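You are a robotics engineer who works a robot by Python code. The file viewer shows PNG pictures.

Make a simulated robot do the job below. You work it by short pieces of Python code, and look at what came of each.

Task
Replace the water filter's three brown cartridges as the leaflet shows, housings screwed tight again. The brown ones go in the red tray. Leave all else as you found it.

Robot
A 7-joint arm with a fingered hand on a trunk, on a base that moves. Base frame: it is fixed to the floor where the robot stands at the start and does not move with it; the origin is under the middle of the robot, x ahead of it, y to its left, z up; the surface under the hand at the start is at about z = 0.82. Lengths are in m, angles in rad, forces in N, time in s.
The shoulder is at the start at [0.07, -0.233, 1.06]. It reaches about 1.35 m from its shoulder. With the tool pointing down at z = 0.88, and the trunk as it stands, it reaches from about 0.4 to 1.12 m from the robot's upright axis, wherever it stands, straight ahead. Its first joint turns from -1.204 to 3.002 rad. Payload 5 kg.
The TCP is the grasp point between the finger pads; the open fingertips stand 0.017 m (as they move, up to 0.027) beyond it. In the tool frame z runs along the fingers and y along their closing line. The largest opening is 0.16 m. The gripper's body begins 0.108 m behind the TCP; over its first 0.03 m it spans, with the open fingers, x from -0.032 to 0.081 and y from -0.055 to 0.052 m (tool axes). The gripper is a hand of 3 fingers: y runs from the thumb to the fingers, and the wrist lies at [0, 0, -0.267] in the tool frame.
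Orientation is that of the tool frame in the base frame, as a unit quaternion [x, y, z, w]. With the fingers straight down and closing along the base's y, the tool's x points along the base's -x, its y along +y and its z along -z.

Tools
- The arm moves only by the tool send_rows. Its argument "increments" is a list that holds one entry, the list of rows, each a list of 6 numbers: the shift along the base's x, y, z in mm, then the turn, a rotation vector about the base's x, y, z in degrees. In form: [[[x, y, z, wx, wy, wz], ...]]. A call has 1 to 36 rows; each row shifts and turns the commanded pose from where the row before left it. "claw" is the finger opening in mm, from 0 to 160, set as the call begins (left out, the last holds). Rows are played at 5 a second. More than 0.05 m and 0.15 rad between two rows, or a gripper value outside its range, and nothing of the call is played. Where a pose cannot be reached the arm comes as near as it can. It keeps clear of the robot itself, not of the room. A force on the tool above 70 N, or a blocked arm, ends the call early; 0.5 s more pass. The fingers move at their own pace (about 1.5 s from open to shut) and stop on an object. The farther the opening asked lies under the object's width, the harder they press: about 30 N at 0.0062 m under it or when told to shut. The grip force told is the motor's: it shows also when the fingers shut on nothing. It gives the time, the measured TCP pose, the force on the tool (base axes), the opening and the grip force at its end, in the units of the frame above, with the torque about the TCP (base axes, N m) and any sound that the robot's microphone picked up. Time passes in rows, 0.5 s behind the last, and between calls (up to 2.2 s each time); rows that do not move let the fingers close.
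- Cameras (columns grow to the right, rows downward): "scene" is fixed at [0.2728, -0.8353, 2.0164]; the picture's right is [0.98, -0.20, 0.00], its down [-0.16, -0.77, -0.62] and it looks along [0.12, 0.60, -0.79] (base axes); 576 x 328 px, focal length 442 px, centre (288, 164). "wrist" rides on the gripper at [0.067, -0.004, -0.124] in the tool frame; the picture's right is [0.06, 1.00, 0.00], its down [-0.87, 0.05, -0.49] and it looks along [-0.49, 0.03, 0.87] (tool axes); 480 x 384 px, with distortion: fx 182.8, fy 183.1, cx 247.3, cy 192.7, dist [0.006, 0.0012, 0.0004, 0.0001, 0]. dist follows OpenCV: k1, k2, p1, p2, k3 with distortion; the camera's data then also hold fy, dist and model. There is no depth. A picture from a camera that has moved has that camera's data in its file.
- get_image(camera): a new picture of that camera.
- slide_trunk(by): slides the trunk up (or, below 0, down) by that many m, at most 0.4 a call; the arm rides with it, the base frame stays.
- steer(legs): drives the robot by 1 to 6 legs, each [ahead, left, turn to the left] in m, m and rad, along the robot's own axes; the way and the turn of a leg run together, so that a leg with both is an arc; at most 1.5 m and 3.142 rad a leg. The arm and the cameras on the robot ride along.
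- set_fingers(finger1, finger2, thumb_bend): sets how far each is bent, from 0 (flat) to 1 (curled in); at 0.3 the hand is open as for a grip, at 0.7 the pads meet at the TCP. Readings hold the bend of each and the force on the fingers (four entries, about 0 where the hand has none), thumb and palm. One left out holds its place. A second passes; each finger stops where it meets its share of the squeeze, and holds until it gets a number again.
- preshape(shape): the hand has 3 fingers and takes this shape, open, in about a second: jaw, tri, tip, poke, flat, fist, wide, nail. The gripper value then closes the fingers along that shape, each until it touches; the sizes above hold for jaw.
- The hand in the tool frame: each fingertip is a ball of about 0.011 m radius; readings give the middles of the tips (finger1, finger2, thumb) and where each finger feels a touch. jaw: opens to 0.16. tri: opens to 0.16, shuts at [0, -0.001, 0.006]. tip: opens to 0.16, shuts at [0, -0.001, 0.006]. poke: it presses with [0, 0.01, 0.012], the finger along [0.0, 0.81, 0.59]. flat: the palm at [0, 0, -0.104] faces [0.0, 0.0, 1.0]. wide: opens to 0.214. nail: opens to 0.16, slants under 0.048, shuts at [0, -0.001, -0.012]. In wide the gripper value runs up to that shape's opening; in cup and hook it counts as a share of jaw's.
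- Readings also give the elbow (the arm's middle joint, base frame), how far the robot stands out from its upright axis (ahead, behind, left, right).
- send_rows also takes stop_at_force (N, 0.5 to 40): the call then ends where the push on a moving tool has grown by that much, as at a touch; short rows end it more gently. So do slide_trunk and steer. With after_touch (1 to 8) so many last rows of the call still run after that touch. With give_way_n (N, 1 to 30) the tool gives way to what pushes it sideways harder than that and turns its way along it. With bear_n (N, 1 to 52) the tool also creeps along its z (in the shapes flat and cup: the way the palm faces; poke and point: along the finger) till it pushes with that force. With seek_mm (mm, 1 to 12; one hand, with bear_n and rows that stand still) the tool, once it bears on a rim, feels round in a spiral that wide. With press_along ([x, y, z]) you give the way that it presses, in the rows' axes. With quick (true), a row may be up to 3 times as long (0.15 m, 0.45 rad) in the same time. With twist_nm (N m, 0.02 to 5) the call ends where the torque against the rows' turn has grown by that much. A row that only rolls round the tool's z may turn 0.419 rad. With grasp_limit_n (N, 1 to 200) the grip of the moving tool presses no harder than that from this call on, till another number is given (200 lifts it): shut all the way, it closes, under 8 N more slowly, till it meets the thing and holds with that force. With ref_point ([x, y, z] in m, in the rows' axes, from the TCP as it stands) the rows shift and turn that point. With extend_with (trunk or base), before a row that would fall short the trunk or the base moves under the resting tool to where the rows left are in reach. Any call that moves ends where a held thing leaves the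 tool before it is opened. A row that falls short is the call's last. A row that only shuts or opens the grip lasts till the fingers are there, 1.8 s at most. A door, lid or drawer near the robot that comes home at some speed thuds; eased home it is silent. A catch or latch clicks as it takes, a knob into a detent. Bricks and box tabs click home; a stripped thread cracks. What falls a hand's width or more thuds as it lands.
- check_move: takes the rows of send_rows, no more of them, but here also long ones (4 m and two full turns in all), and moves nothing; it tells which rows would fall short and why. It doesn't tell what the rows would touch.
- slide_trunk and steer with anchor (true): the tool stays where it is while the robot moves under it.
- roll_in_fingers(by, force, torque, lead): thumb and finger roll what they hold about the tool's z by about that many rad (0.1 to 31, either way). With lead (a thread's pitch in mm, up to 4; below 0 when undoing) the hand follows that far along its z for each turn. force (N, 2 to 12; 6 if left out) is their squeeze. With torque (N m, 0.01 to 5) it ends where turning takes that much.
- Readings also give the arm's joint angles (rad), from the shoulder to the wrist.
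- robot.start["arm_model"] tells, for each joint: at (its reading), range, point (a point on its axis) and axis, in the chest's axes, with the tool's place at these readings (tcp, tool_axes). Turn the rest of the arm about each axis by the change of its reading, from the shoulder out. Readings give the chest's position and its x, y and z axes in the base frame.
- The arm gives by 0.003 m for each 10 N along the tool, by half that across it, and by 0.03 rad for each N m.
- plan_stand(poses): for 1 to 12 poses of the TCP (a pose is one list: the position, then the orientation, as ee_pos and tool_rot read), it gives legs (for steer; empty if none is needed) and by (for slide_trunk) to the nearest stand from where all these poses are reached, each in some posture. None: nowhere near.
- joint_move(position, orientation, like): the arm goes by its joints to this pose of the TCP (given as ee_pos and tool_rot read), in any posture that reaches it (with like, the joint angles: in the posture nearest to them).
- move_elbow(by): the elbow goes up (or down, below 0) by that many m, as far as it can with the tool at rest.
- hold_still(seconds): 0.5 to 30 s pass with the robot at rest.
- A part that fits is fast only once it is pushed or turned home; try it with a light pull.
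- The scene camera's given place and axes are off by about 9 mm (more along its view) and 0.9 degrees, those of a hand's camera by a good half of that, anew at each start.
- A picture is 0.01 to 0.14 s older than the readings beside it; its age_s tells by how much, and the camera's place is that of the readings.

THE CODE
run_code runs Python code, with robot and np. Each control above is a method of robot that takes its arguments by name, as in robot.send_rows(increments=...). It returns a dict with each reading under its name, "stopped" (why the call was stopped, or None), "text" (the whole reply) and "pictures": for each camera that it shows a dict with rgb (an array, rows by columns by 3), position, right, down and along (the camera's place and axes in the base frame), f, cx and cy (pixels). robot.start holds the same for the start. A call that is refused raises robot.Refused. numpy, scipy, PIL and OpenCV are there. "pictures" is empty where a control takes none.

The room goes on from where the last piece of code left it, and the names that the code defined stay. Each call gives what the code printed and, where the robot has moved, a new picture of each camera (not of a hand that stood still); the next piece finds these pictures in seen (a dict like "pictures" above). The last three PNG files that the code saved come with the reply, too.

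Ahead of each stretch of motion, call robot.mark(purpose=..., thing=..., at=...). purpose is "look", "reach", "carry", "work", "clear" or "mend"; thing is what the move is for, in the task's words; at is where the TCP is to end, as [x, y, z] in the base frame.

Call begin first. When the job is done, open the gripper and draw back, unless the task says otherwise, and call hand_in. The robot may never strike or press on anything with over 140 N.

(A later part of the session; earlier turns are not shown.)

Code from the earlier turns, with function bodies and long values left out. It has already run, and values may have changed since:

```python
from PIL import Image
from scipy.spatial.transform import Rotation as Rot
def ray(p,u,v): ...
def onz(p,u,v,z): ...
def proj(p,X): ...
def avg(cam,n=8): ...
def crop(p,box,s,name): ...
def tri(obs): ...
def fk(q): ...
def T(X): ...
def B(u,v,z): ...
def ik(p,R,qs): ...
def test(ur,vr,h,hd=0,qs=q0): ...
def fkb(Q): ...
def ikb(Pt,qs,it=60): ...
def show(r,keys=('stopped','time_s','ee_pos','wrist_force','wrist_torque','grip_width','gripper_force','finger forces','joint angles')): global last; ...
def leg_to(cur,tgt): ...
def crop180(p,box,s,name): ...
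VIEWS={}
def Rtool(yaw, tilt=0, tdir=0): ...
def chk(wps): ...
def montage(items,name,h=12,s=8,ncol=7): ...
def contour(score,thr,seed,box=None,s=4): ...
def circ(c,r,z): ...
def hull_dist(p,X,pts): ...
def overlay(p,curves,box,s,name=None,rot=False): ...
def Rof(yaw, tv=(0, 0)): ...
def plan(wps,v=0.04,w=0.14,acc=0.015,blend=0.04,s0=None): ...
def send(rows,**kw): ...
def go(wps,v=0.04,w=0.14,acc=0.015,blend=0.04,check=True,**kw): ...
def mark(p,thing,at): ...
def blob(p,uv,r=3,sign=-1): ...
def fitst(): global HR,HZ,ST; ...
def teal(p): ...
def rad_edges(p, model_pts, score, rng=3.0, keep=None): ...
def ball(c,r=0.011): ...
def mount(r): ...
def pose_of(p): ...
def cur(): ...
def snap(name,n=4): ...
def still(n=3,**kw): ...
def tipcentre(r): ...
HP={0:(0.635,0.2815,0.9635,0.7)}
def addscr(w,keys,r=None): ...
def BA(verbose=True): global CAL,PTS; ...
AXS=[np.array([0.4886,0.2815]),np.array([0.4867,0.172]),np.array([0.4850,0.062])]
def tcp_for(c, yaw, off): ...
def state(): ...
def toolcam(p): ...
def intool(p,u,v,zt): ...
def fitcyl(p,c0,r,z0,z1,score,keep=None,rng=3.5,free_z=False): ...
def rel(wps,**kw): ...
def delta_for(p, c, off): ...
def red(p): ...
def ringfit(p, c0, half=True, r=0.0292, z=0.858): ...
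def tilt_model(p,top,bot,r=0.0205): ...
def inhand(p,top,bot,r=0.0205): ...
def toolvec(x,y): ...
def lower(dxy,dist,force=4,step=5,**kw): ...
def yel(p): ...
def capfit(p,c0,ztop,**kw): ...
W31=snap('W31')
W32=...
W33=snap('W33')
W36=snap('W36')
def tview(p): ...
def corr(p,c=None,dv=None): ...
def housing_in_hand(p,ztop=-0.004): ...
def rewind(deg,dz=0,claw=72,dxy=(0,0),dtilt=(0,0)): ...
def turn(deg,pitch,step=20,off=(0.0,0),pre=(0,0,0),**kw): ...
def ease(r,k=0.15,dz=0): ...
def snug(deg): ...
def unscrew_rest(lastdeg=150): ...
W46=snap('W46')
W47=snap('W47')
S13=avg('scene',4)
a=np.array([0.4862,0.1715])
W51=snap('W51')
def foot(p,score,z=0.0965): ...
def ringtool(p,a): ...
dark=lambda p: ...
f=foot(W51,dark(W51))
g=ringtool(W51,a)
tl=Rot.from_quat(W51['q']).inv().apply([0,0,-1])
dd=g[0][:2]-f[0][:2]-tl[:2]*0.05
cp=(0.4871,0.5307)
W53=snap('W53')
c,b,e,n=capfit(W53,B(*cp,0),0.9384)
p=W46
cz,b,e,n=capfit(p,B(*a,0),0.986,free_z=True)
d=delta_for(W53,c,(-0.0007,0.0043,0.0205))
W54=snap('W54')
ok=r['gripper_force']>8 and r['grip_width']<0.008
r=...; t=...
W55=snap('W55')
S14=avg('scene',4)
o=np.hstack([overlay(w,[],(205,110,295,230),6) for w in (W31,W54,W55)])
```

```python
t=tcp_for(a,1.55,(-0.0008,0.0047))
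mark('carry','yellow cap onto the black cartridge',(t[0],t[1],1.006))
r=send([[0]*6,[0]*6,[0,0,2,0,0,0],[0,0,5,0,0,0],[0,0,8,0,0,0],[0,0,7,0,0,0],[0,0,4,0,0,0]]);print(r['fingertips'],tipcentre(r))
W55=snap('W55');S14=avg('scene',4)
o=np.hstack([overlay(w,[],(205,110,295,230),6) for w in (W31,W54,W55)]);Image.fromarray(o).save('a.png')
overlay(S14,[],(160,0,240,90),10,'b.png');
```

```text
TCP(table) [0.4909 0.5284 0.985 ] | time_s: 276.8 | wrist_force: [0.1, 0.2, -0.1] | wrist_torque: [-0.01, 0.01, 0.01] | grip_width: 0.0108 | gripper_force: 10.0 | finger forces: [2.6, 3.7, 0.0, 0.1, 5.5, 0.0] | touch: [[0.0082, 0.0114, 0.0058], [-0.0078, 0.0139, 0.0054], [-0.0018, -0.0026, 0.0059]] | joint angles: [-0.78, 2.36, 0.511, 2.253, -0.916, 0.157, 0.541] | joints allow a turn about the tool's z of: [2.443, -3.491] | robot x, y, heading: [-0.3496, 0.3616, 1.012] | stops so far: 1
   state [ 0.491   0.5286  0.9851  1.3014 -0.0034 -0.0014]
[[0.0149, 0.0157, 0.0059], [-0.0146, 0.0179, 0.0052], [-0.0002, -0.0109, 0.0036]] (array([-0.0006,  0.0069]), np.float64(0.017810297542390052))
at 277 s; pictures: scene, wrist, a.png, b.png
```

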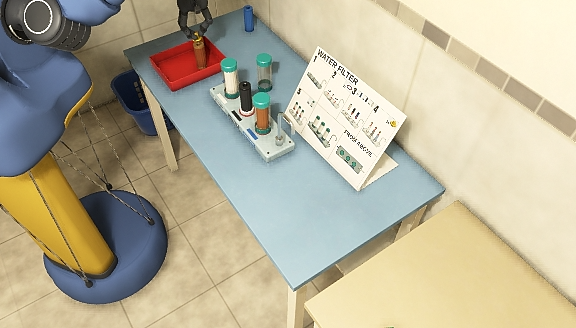

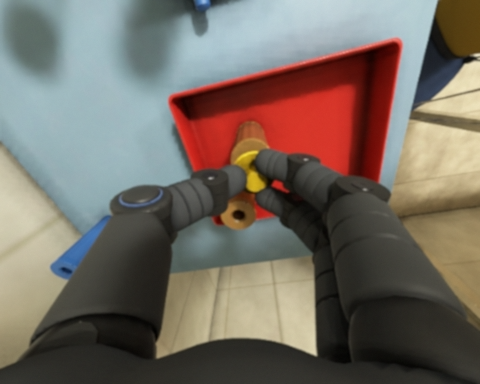

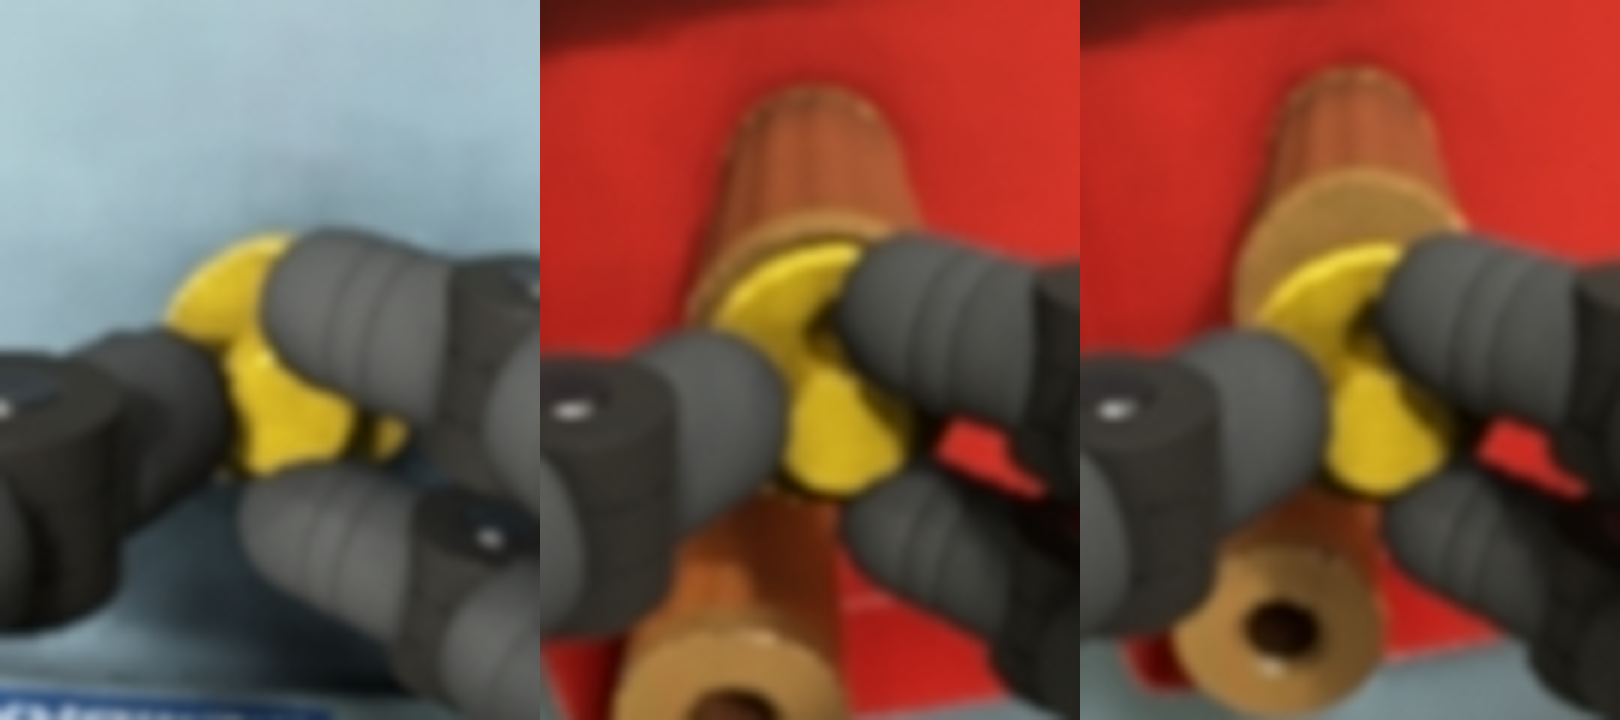

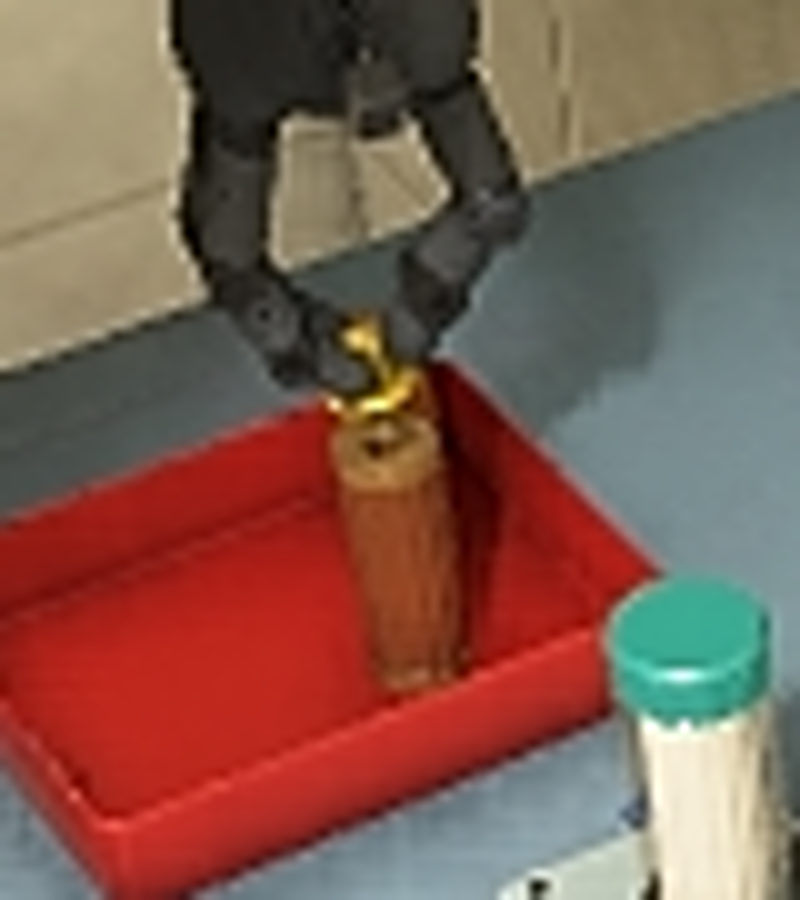

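```python
t=tcp_for(a,1.55,(-0.001,0.0053))
r=go([(0.491,0.5286,1.075,1.3),(0.49,0.25,1.08,1.5),(t[0],t[1],1.07,1.55),(t[0],t[1],1.035,1.55)],v=0.035,acc=0.01,blend=[0.05,0.04,0.03])
W56=snap('W56');S14=avg('scene',4)
def captool(p,keep=lambda a,b:(b[1]<-0.3 and b[0]<0.1)):
    c,b,e,n=fitcyl(tview(p),(-0.001,0.0055),0.0192,0.0235,0.0205,yel(p),keep=keep,rng=2.5);return c,round(e,2),n
def toptool(p,score,a,z=0.983):
    c,b,e,n=fitcyl(p,B(*a,0),0.0205,0.872,z,score,keep=lambda a,b:(a[1]<153),rng=2.5);return Rot.from_quat(p['q']).inv().apply(c-p['ee']),T(c),round(e,2),n
for w in ('W18','W32','W33','W55','W56'): print(w,captool(VIEWS[w]))
print(toptool(W56,dark(W56),a),ringtool(W56,a))
print('W32 ring',ringtool(W32,AXS[0]),'W33',ringtool(W33,AXS[0]))
o=np.hstack([overlay(w,[],(205,105,295,215),8) for w in (W32,W56)]);Image.fromarray(o).save('b.png')
overlay(S14,[],(215,50,285,130),11,'c.png');
```

```text
TCP(table) [0.4925 0.1688 1.0334] | time_s: 280.7 | wrist_force: [-0.2, 0.7, -0.6] | wrist_torque: [0.02, -0.01, 0.03] | grip_width: 0.0077 | gripper_force: 10.0 | finger forces: [4.7, 5.5, 0.0, 0.1, 6.8, 0.0] | touch: [[0.0079, 0.0112, 0.0077], [-0.0089, 0.0129, 0.0058], [-0.0016, -0.0019, 0.0061]] | joint angles: [0.396, 2.073, -0.641, 2.314, -1.114, 0.201, -0.398] | joints allow a turn about the tool's z of: [3.316, -2.618] | robot x, y, heading: [-0.3496, 0.3616, 1.012] | stops so far: 1
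   state [0.4929 0.1695 1.034  1.5443 0.0037 0.0036]
W18 (array([-0.0015,  0.0036,  0.0205]), 0.31, 15)
W32 (array([-0.0005,  0.0071,  0.0205]), 0.31, 14)
W33 (array([-0.0003,  0.0063,  0.0205]), 0.26, 15)
W55 (array([-0.0021,  0.0066,  0.0205]), 0.17, 14)
W56 (array([-0.0017,  0.0071,  0.0205]), 0.14, 15)
(array([-0.0022,  0.0066,  0.0515]), array([0.4869, 0.1728, 0.983 ]), 0.68, 39) (array([-0.001 ,  0.0067,  0.1735]), array([0.4872, 0.172 , 0.861 ]), 0.16, 32)
W32 ring (array([0.0004, 0.0051, 0.1753]), array([0.4882, 0.2805, 0.861 ]), 0.16, 32) W33 (array([-0.0003,  0.0066,  0.1449]), array([0.488 , 0.2812, 0.861 ]), 0.07, 35)
at 281 s; pictures: scene, wrist, b.png, c.png
```

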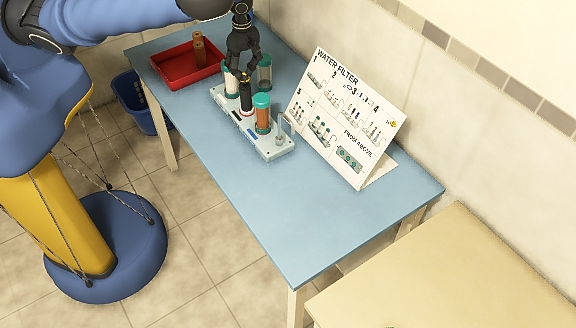

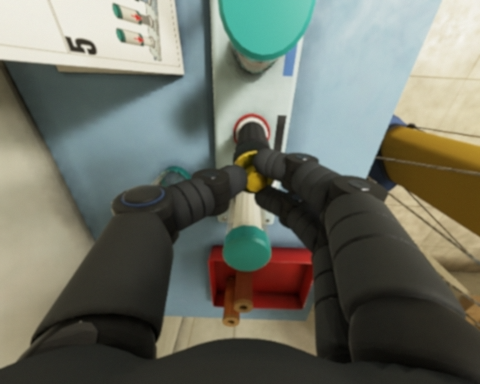

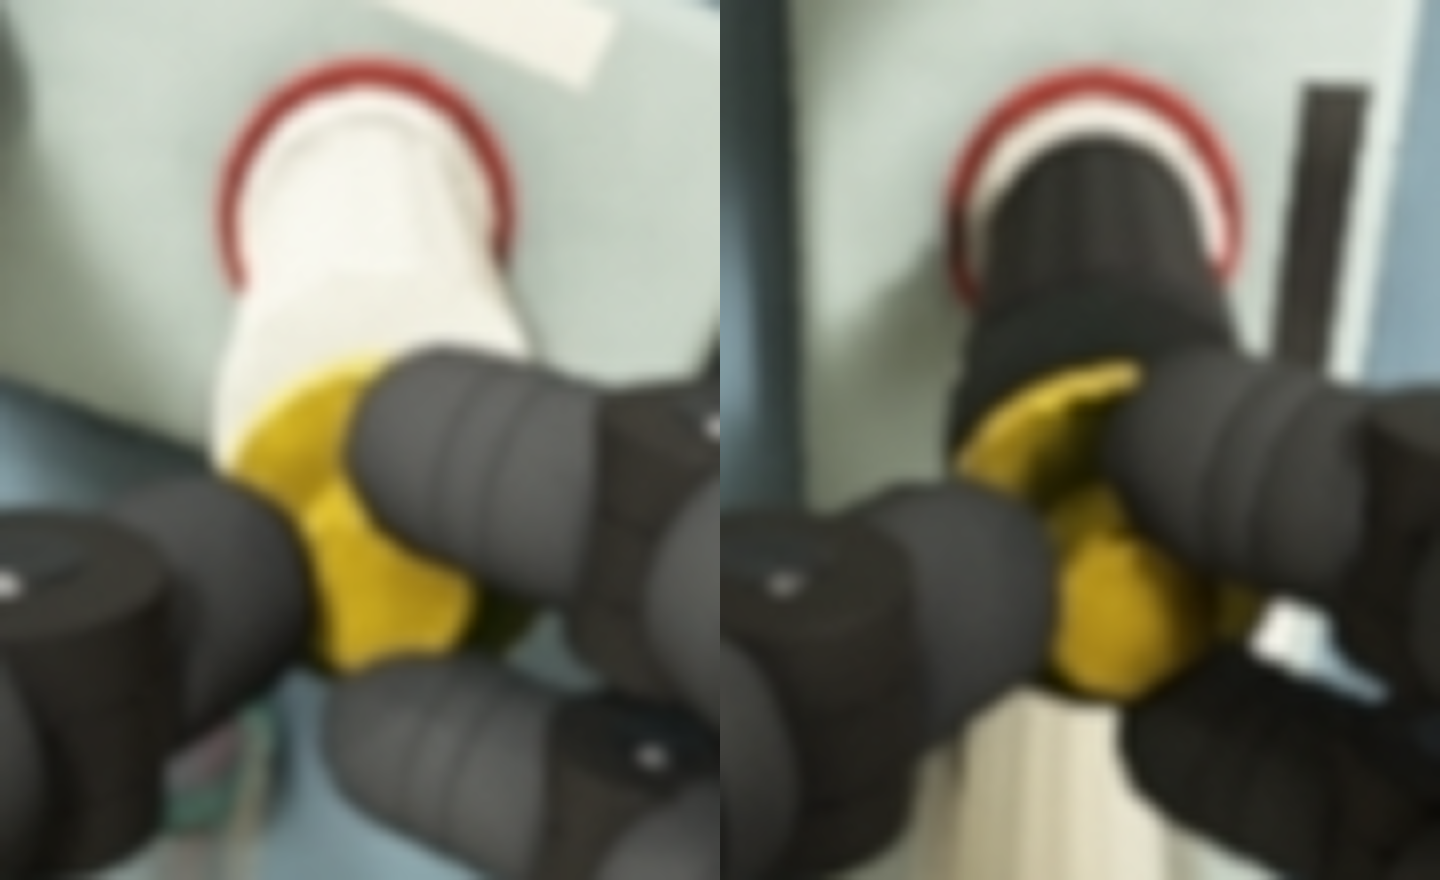

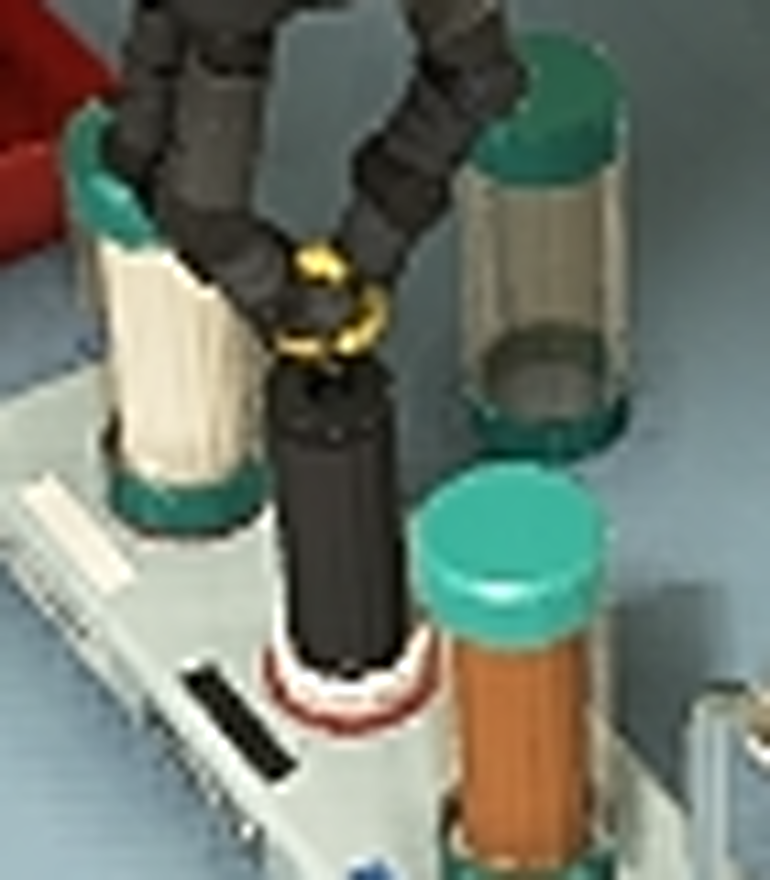

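```python
mark('work','seat the yellow cap',(0.4925,0.169,1.006))
r=lower((0,0),34,force=3,step=4)
W57=snap('W57');S14=avg('scene',4)
print(captool(W57),toptool(W57,dark(W57),a),ringtool(W57,a))
o=np.hstack([overlay(w,[],(205,105,295,215),8) for w in (W33,W57)]);Image.fromarray(o).save('b.png')
```

```text
TCP(table) [0.4932 0.1701 1.0057] | time_s: 283.1 | wrist_force: [0.0, -0.8, 0.2] | wrist_torque: [0.0, 0.01, 0.0] | grip_width: 0.0076 | gripper_force: 11.1 | finger forces: [4.7, 7.2, 0.0, 0.0, 7.7, 0.0] | touch: [[0.0084, 0.0108, 0.0057], [-0.0094, 0.0128, 0.008], [-0.0011, -0.0026, 0.0062]] | joint angles: [0.379, 2.037, -0.674, 2.311, -1.094, 0.145, -0.4] | joints allow a turn about the tool's z of: [3.316, -2.618] | robot x, y, heading: [-0.3496, 0.3616, 1.012] | stops so far: 1 | stopped in row 9: the force on the tool changed by as much as was asked; the commanded pose now lies on the row's line, as far along as the tool got
   state [0.4933 0.1706 1.006  1.5449 0.0049 0.0025]
(array([-0.0017,  0.007 ,  0.0205]), 0.17, 15) (array([-0.0017,  0.0062,  0.0233]), array([0.4872, 0.1729, 0.983 ]), 0.78, 38) (array([-0.0007,  0.0065,  0.1453]), array([0.4875, 0.1722, 0.861 ]), 0.1, 35)
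at 283 s; pictures: scene, wrist, b.png
```

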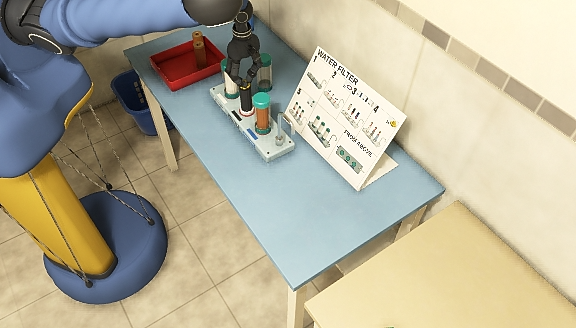

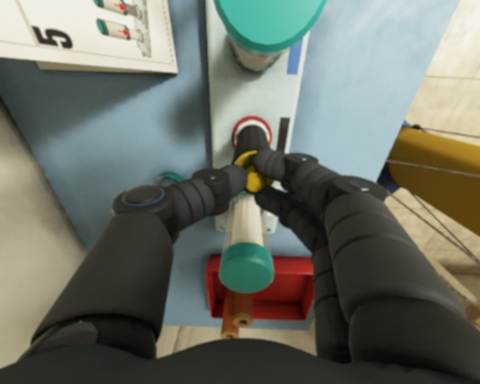

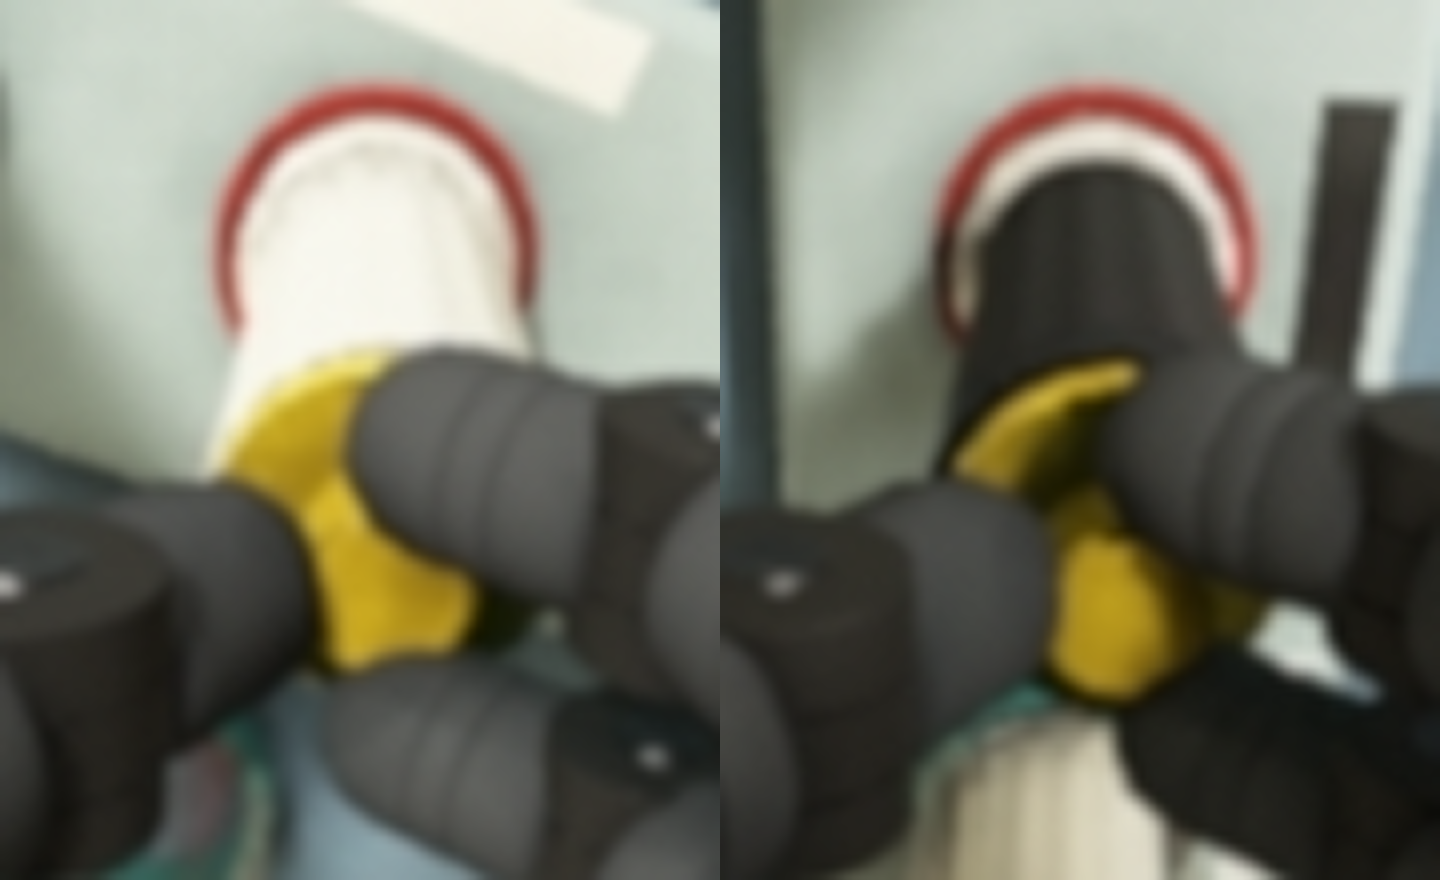

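```python
mark('clear','yellow cap',(0.493,0.17,1.045))
r=still(1,claw=32)
W58=snap('W58')
h=HP[1]
mark('reach','housing of the black stage',h)
r=go([(0.493,0.1705,1.055,1.55),(0.58,0.2,1.06,1.8),(h[0],h[1],1.04,2.0),(h[0],h[1],0.995,2.0)],v=0.035,acc=0.012,blend=0.03,claw=76)
W59=snap('W59');S15=avg('scene',4)
c,b,e,n=fitcyl(W59,B(h[0],h[1],0),0.0283,0.967-0.0214,0.967,teal(W59));print(T(c),b,e,n,'tool',Rot.from_quat(W59['q']).inv().apply(c-W59['ee']))
o=np.hstack([overlay(W58,[],(205,105,295,215),7),overlay(W59,[circ(c,0.0283,0.967)],(205,105,295,215),7)]);Image.fromarray(o).save('a.png')
o=np.hstack([overlay(w,[],(210,40,290,135),9) for w in (S13,S15)]);Image.fromarray(o).save('c.png')
```

```text
TCP(table) [0.4931 0.1702 1.0059] | time_s: 284.3 | wrist_force: [0.2, -0.3, 0.8] | mean force: [0.26, -0.02, -0.07] | wrist_torque: [0.04, 0.03, -0.01] | grip_width: 0.0327 | gripper_force: 0.0 | finger forces: [0.0, 0.0, 0.0, 0.0, 0.0, 0.0] | joint angles: [0.38, 2.039, -0.675, 2.311, -1.094, 0.145, -0.4] | joints allow a turn about the tool's z of: [3.316, -2.618] | robot x, y, heading: [-0.3496, 0.3616, 1.012] | stops so far: 1
   state [0.4932 0.1706 1.0063 1.5448 0.0059 0.0025]
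TCP(table) [0.635  0.277  0.9939] | time_s: 287.0 | wrist_force: [-0.2, -0.4, -0.2] | wrist_torque: [0.01, -0.02, 0.04] | grip_width: 0.0754 | gripper_force: 0.0 | finger forces: [0.0, 0.1, 0.0, 0.0, 0.0, 0.0] | joint angles: [-0.353, 1.983, 0.059, 2.014, -1.119, 0.215, -0.815] | joints allow a turn about the tool's z of: [3.84, -2.269] | robot x, y, heading: [-0.3496, 0.3616, 1.012] | stops so far: 1
   state [ 0.6354  0.2767  0.9943  2.0028 -0.0034  0.0032]
[0.6346 0.2777 0.967 ] 0.09182755013988754 0.8131102030380949 101 tool [-0.0015  0.0005  0.0278]
at 287 s; pictures: scene, wrist, a.png, c.png
```

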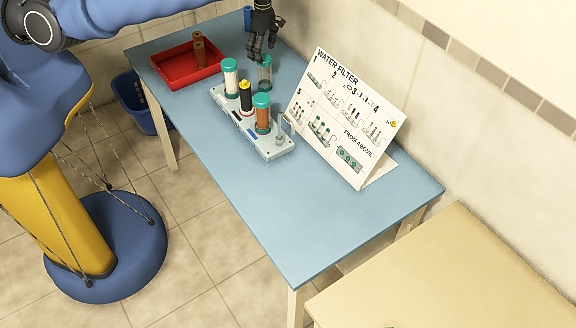

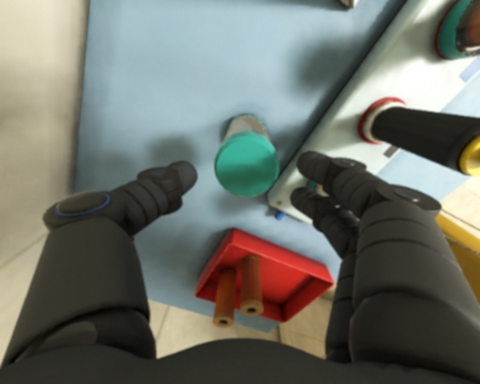

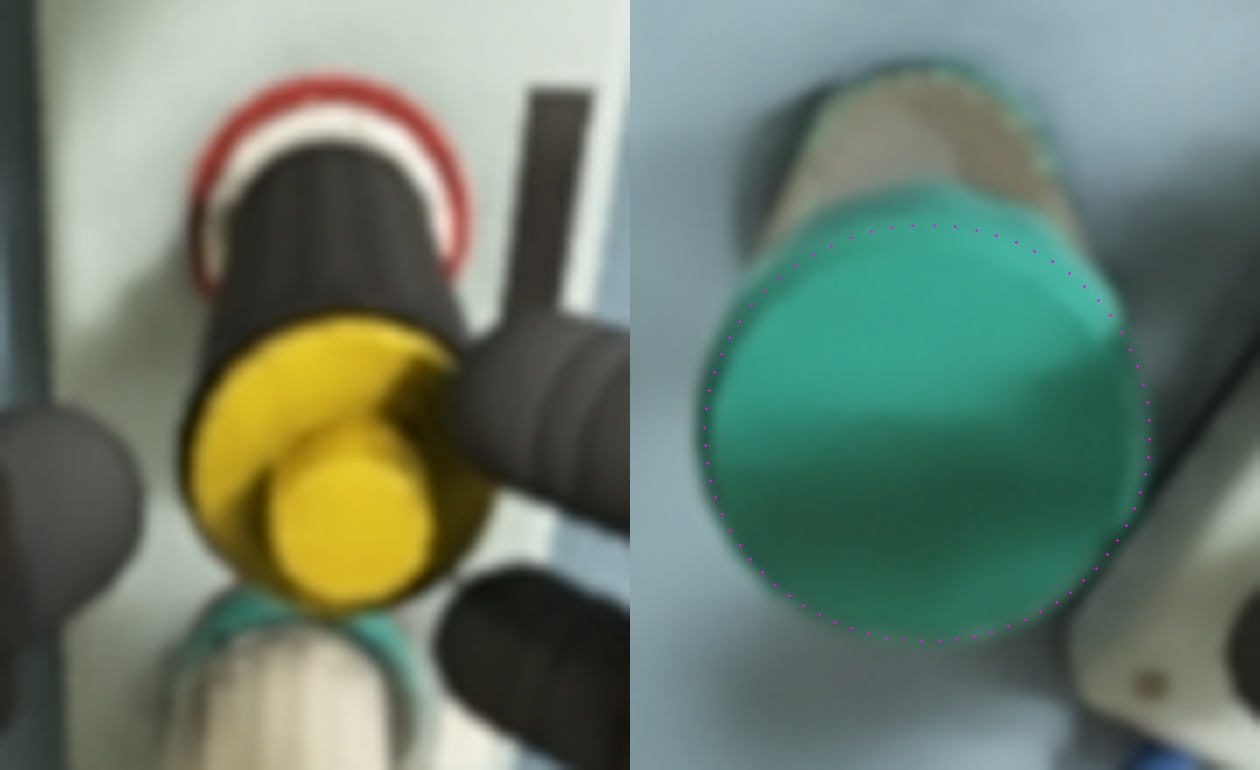

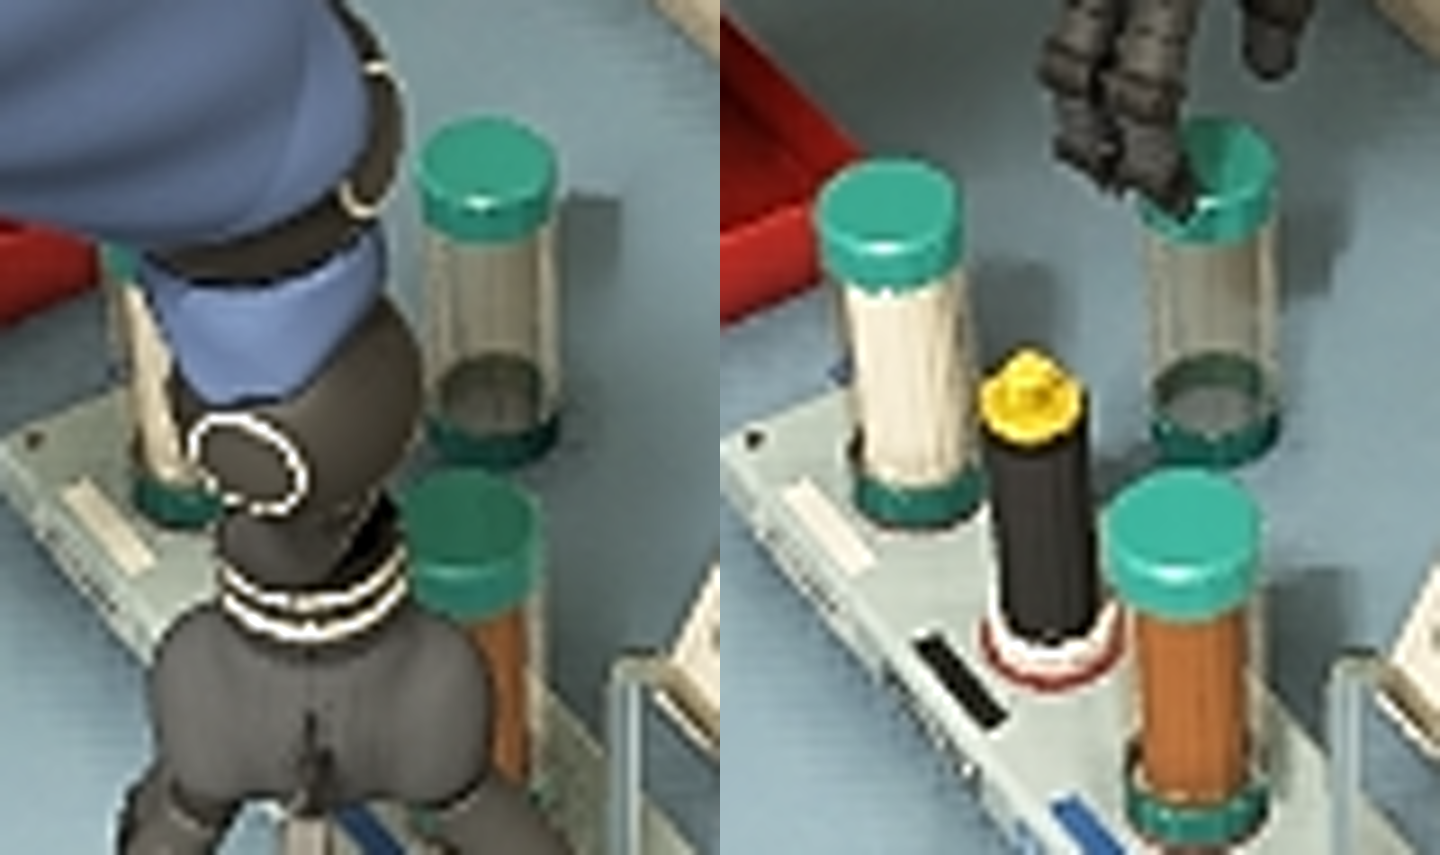

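```python
d=delta_for(W59,c,(0.0,0.0015,-0.005));print(d)
r=rel([d],v=0.015,acc=0.007,check=False)
r=still(1,claw=38,grasp_limit_n=200);print(r['fingertips'],tipcentre(r))
W60=snap('W60');top,bot,e=housing_in_hand(W60,-0.005);print(top,bot,e)
a=np.array([0.4862,0.1716]);t=tcp_for(a,3.92,(top[0],top[1]))
mark('carry','housing of the black stage',(t[0],t[1],1.01))
s=state()
r=go([(s[0],s[1],1.0,2.05),(s[0]-0.01,s[1]-0.01,1.17,2.8),(t[0],t[1],1.18,3.8),(t[0],t[1],1.155,3.92)],v=0.035,acc=0.012,blend=0.04)
W61=snap('W61');S15=avg('scene',4)
top,bot,e=housing_in_hand(W61,-0.005);print(top,bot,e,ringtool(W61,a))
o=np.hstack([overlay(w,[],(205,95,295,220),6) for w in (W36,W60,W61)]);Image.fromarray(o).save('a.png')
overlay(S15,[],(215,25,285,130),9,'c.png');
```

```text
[ 0.0002  0.0018 -0.0328]
TCP(table) [0.6341 0.2779 0.9615] | time_s: 288.5 | wrist_force: [0.2, 0.1, 0.0] | wrist_torque: [0.04, 0.01, -0.01] | grip_width: 0.0754 | gripper_force: 0.0 | finger forces: [0.0, 0.0, 0.0, 0.1, 0.0, 0.1] | joint angles: [-0.424, 1.976, 0.073, 2.012, -1.075, 0.168, -0.805] | joints allow a turn about the tool's z of: [3.84, -2.269] | robot x, y, heading: [-0.3496, 0.3616, 1.012] | stops so far: 1
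   state [0.6344 0.2783 0.9613 2.0018 0.0011 0.0005]
TCP(table) [0.6351 0.2772 0.9603] | time_s: 289.6 | wrist_force: [-0.2, -0.3, -0.4] | mean force: [-0.05, -0.02, -0.23] | wrist_torque: [0.01, 0.0, 0.01] | grip_width: 0.0495 | gripper_force: 30.0 | finger forces: [13.1, 12.7, 0.0, 0.0, 26.3, 0.0] | touch: [[0.0113, 0.0292, 0.0062], [-0.0119, 0.0275, 0.0059], [0.0001, -0.027, 0.0037]] | joint angles: [-0.422, 1.974, 0.072, 2.012, -1.075, 0.168, -0.806] | joints allow a turn about the tool's z of: [3.84, -2.269] | robot x, y, heading: [-0.3496, 0.3616, 1.012] | stops so far: 1
   state [ 0.6351  0.277   0.9608  2.0024  0.0013 -0.0005]
[[0.0146, 0.034, 0.0062], [-0.015, 0.0356, 0.0056], [-0.0003, -0.0347, 0.0045]] (array([-0.002 ,  0.0016]), np.float64(0.03637235348157879))
[-0.0005  0.0021 -0.005 ] [0.0004 0.0001 0.128 ] (1.04, 1.49, 28)
TCP(table) [0.4829 0.1735 1.1554] | time_s: 293.4 | wrist_force: [-0.7, 0.4, -1.4] | wrist_torque: [0.01, 0.03, -0.02] | grip_width: 0.049 | gripper_force: 30.3 | finger forces: [14.1, 13.7, 0.0, 0.0, 27.3, 0.0] | touch: [[0.0114, 0.0287, 0.0063], [-0.0122, 0.0279, 0.0058], [0.0003, -0.0257, 0.0045]] | joint angles: [0.414, 2.246, -0.487, 2.311, -1.145, 0.45, -2.772] | joints allow a turn about the tool's z of: [5.76, -0.175] | robot x, y, heading: [-0.3496, 0.3616, 1.012] | stops so far: 1
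   state [ 0.4836  0.1735  1.1555  3.9155 -0.001   0.0041]
[-0.0012  0.0014 -0.005 ] [ 0.002  -0.0007  0.128 ] (0.98, 0.53, 19) (array([0.0011, 0.0036, 0.2945]), array([0.4873, 0.1729, 0.861 ]), 0.22, 22)
at 293 s; pictures: scene, wrist, a.png, c.png
```

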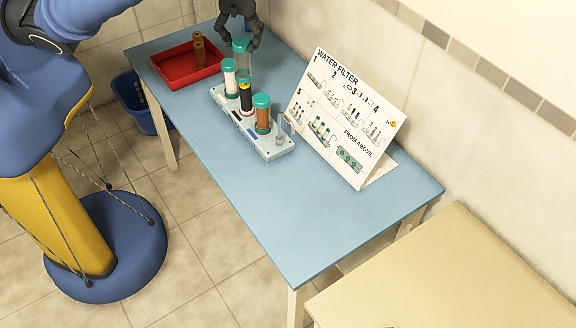

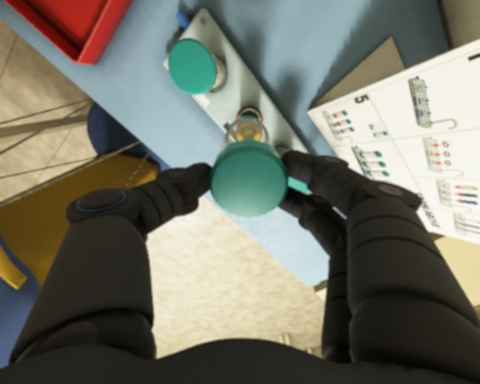

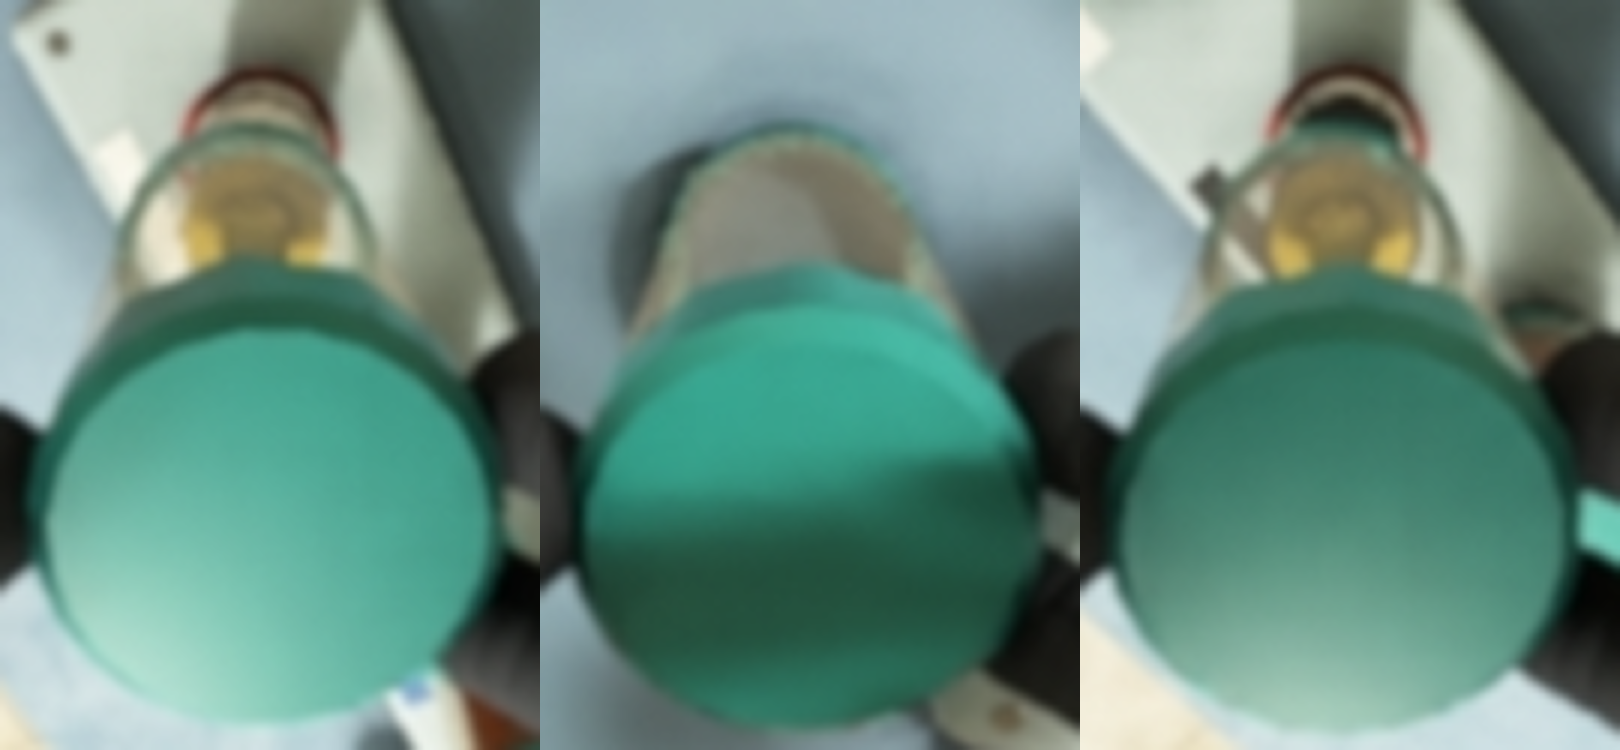

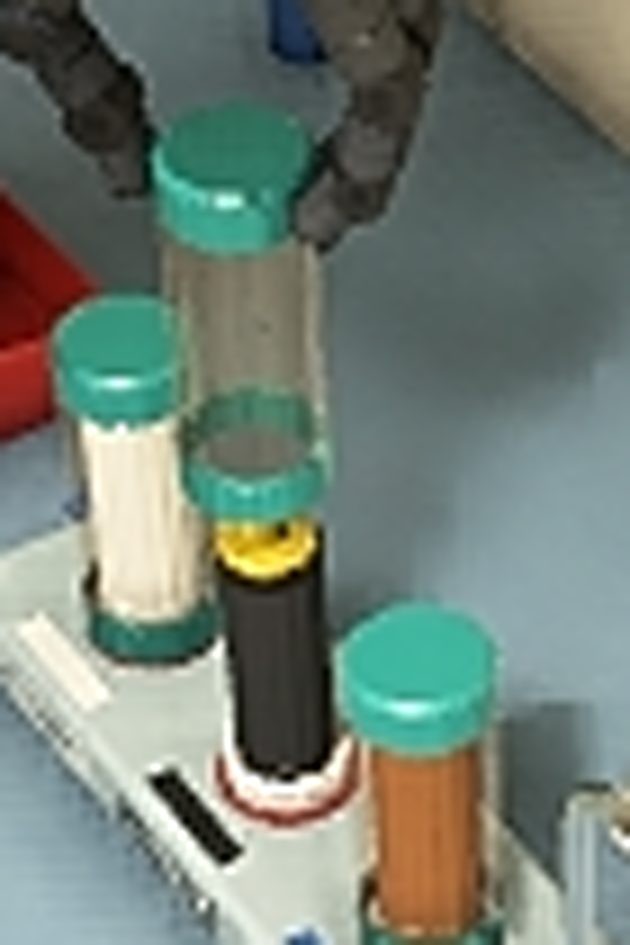

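```python
t=(0.4860,0.1732);tv=(0.001,-0.008)
r=go([(t[0],t[1],1.147,3.92,*tv),(t[0],t[1],1.115,3.92,*tv)],v=0.008,acc=0.004,blend=0.004,check=False,stop_at_force=4)
if not r['stopped']:
    r=send([[0,0,-8,0,0,0],[0,0,-15,0,0,0],[0,0,-19,0,0,0],[0,0,-19,0,0,0],[0,0,-13,0,0,0],[0,0,-6,0,0,0]])
W62=snap('W62');S15=avg('scene',4)
def ringtool2(p,a):
    c2,b,e,n=fitcyl(p,B(*a,0),0.0295,0.860,0.861,red(p),keep=lambda a,b:b[1]<-0.6,rng=3);return Rot.from_quat(p['q']).inv().apply(c2-p['ee']),T(c2),round(e,2),n
for w,aa in (('W37',AXS[0]),('W62',a)): print(housing_in_hand(VIEWS[w]),ringtool2(VIEWS[w],aa))
ims=[overlay(tview(VIEWS[w]),[],(205,95,295,220),6) for w in ('W37','W62')]
ims.append(overlay(S15,[],(215,45,275,128),9)[:747]);ims=[i[:747] for i in ims]
Image.fromarray(np.hstack(ims)).save('a.png')
```

```text
TCP(table) [0.4876 0.1737 1.1144] | time_s: 295.6 | wrist_force: [0.4, -0.4, -1.4] | wrist_torque: [0.0, -0.01, 0.0] | grip_width: 0.049 | gripper_force: 29.5 | finger forces: [14.0, 13.7, 0.0, 0.0, 27.3, 0.1] | touch: [[0.0112, 0.0285, 0.0058], [-0.0117, 0.0275, 0.0057], [0.0006, -0.0262, 0.0041]] | joint angles: [0.382, 2.197, -0.522, 2.32, -1.127, 0.363, -2.763] | joints allow a turn about the tool's z of: [5.76, -0.175] | robot x, y, heading: [-0.3496, 0.3616, 1.012] | stops so far: 1
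   state [ 0.4877  0.1735  1.1147  3.9231 -0.0008 -0.0097]
TCP(table) [0.4866 0.1738 1.0351] | time_s: 297.2 | wrist_force: [0.3, 0.1, -1.0] | wrist_torque: [0.01, 0.0, 0.04] | grip_width: 0.049 | gripper_force: 30.0 | finger forces: [14.2, 14.0, 0.1, 0.0, 27.4, 0.1] | touch: [[0.0103, 0.03, 0.006], [-0.0117, 0.0286, 0.0053], [-0.0002, -0.026, 0.0038]] | joint angles: [0.339, 2.098, -0.607, 2.33, -1.084, 0.206, -2.749] | joints allow a turn about the tool's z of: [5.76, -0.175] | robot x, y, heading: [-0.3496, 0.3616, 1.012] | stops so far: 1
   state [ 0.4872  0.1738  1.0354  3.9234 -0.0015 -0.0096]
(array([-0.0008,  0.001 , -0.0041]), array([ 0.0017, -0.0006,  0.129 ]), (0.99, 0.13, 17)) (array([ 0.0014, -0.0009,  0.175 ]), array([0.4898, 0.282 , 0.861 ]), 0.23, 17)
(array([-0.0019,  0.0015, -0.0041]), array([ 0.0014, -0.0007,  0.129 ]), (0.92, 0.25, 17)) (array([0.0009, 0.0003, 0.1748]), array([0.4884, 0.1725, 0.861 ]), 0.89, 16)
at 297 s; pictures: scene, wrist, a.png
```

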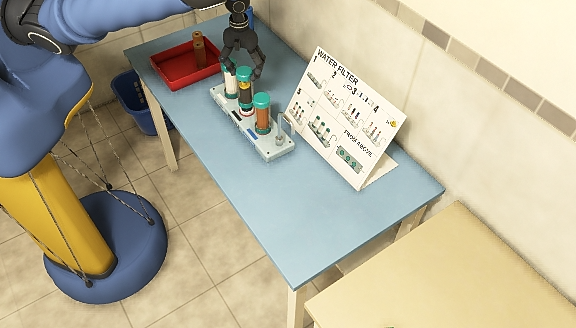

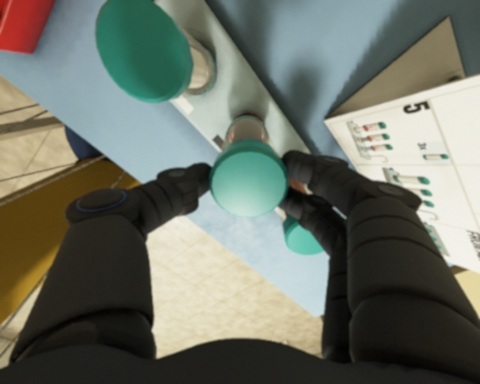

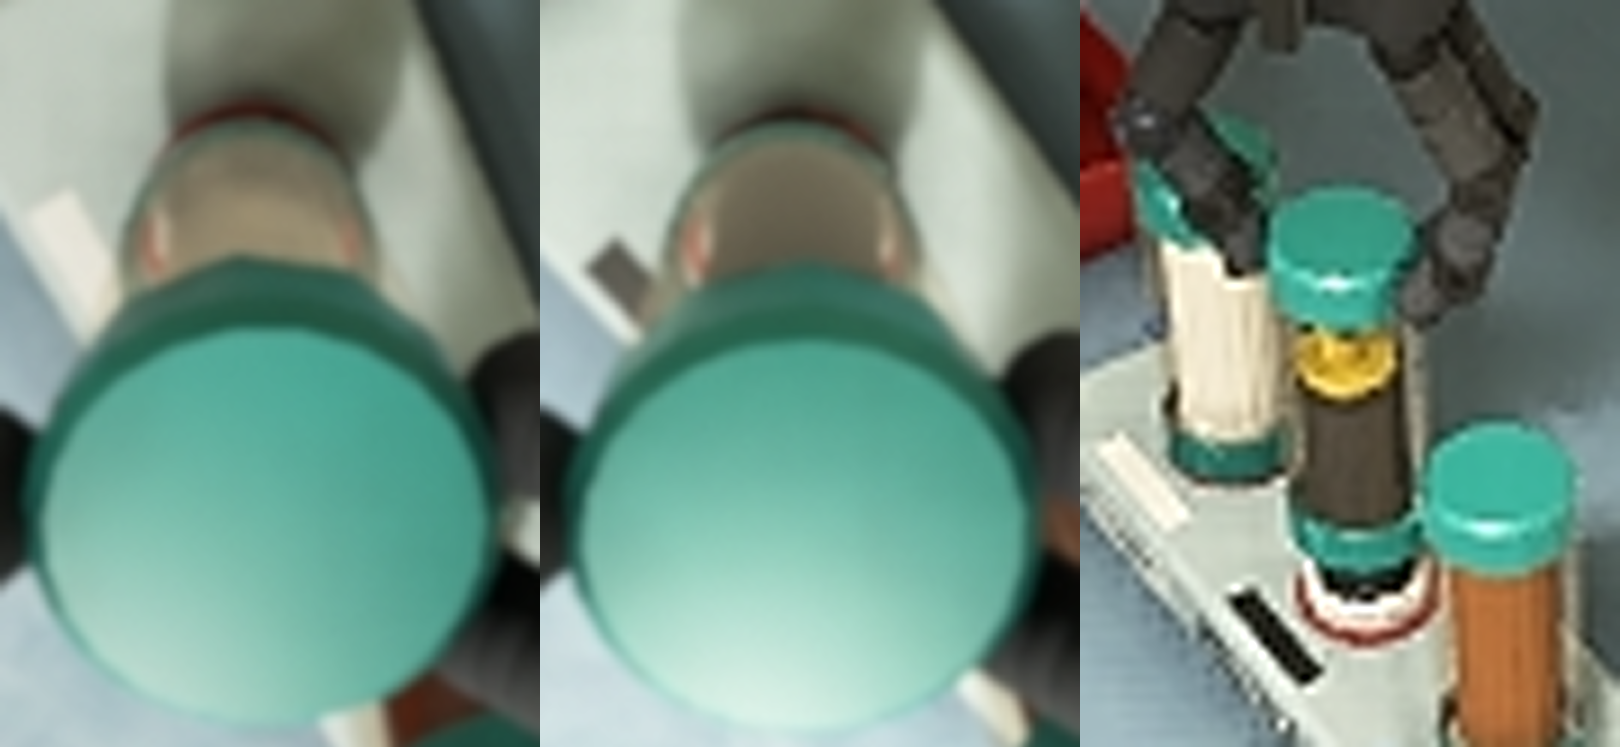

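```python
mark('work','screw on the housing of the black stage',(0.486,0.172,1.0))
r=lower(toolvec(-0.0003,0.0005),34,force=5,step=4)
z0=state()[2]
if r['stopped'] and z0<1.0115:
    r=turn(-319,3.0,step=18,off=(-0.0008,0.0005),pre=ease(r,dz=-1.2),twist_nm=0.45)
    W63=snap('W63');S15=avg('scene',4)
    overlay(S15,[],(215,45,285,135),10,'a.png')
```

```text
TCP(table) [0.4862 0.1728 1.0091] | time_s: 299.4 | wrist_force: [-1.8, -1.2, 0.0] | wrist_torque: [0.02, 0.02, 0.02] | grip_width: 0.0489 | gripper_force: 30.4 | finger forces: [14.9, 15.3, 0.0, 0.0, 29.6, 0.0] | touch: [[0.0113, 0.0285, 0.0056], [-0.0119, 0.0281, 0.0057], [-0.0003, -0.0272, 0.0039]] | joint angles: [0.325, 2.066, -0.642, 2.327, -1.065, 0.154, -2.754] | joints allow a turn about the tool's z of: [5.76, -0.175] | robot x, y, heading: [-0.3496, 0.3616, 1.012] | stops so far: 1 | stopped in row 9: the force on the tool changed by as much as was asked; the commanded pose now lies on the row's line, as far along as the tool got
   state [ 0.4858  0.1727  1.0094  3.923  -0.0018 -0.0103]
TCP(table) [0.4854 0.1719 1.0052] | time_s: 303.6 | wrist_force: [-2.2, -4.8, 5.2] | wrist_torque: [-0.01, 0.12, 0.06] | grip_width: 0.0489 | gripper_force: 29.8 | finger forces: [15.1, 15.4, 0.0, 0.0, 31.8, 0.1] | touch: [[0.0107, 0.0278, 0.0058], [-0.0122, 0.0274, 0.005], [0.0002, -0.0273, 0.0035]] | joint angles: [0.52, 1.96, -0.719, 2.325, -1.234, 0.119, 2.801] | joints allow a turn about the tool's z of: [0.175, -5.76] | robot x, y, heading: [-0.3496, 0.3616, 1.012] | stops so far: 1
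   state [ 0.486   0.1719  1.0059 -1.6462  0.0078 -0.0127]
at 304 s; pictures: scene, wrist, a.png
```

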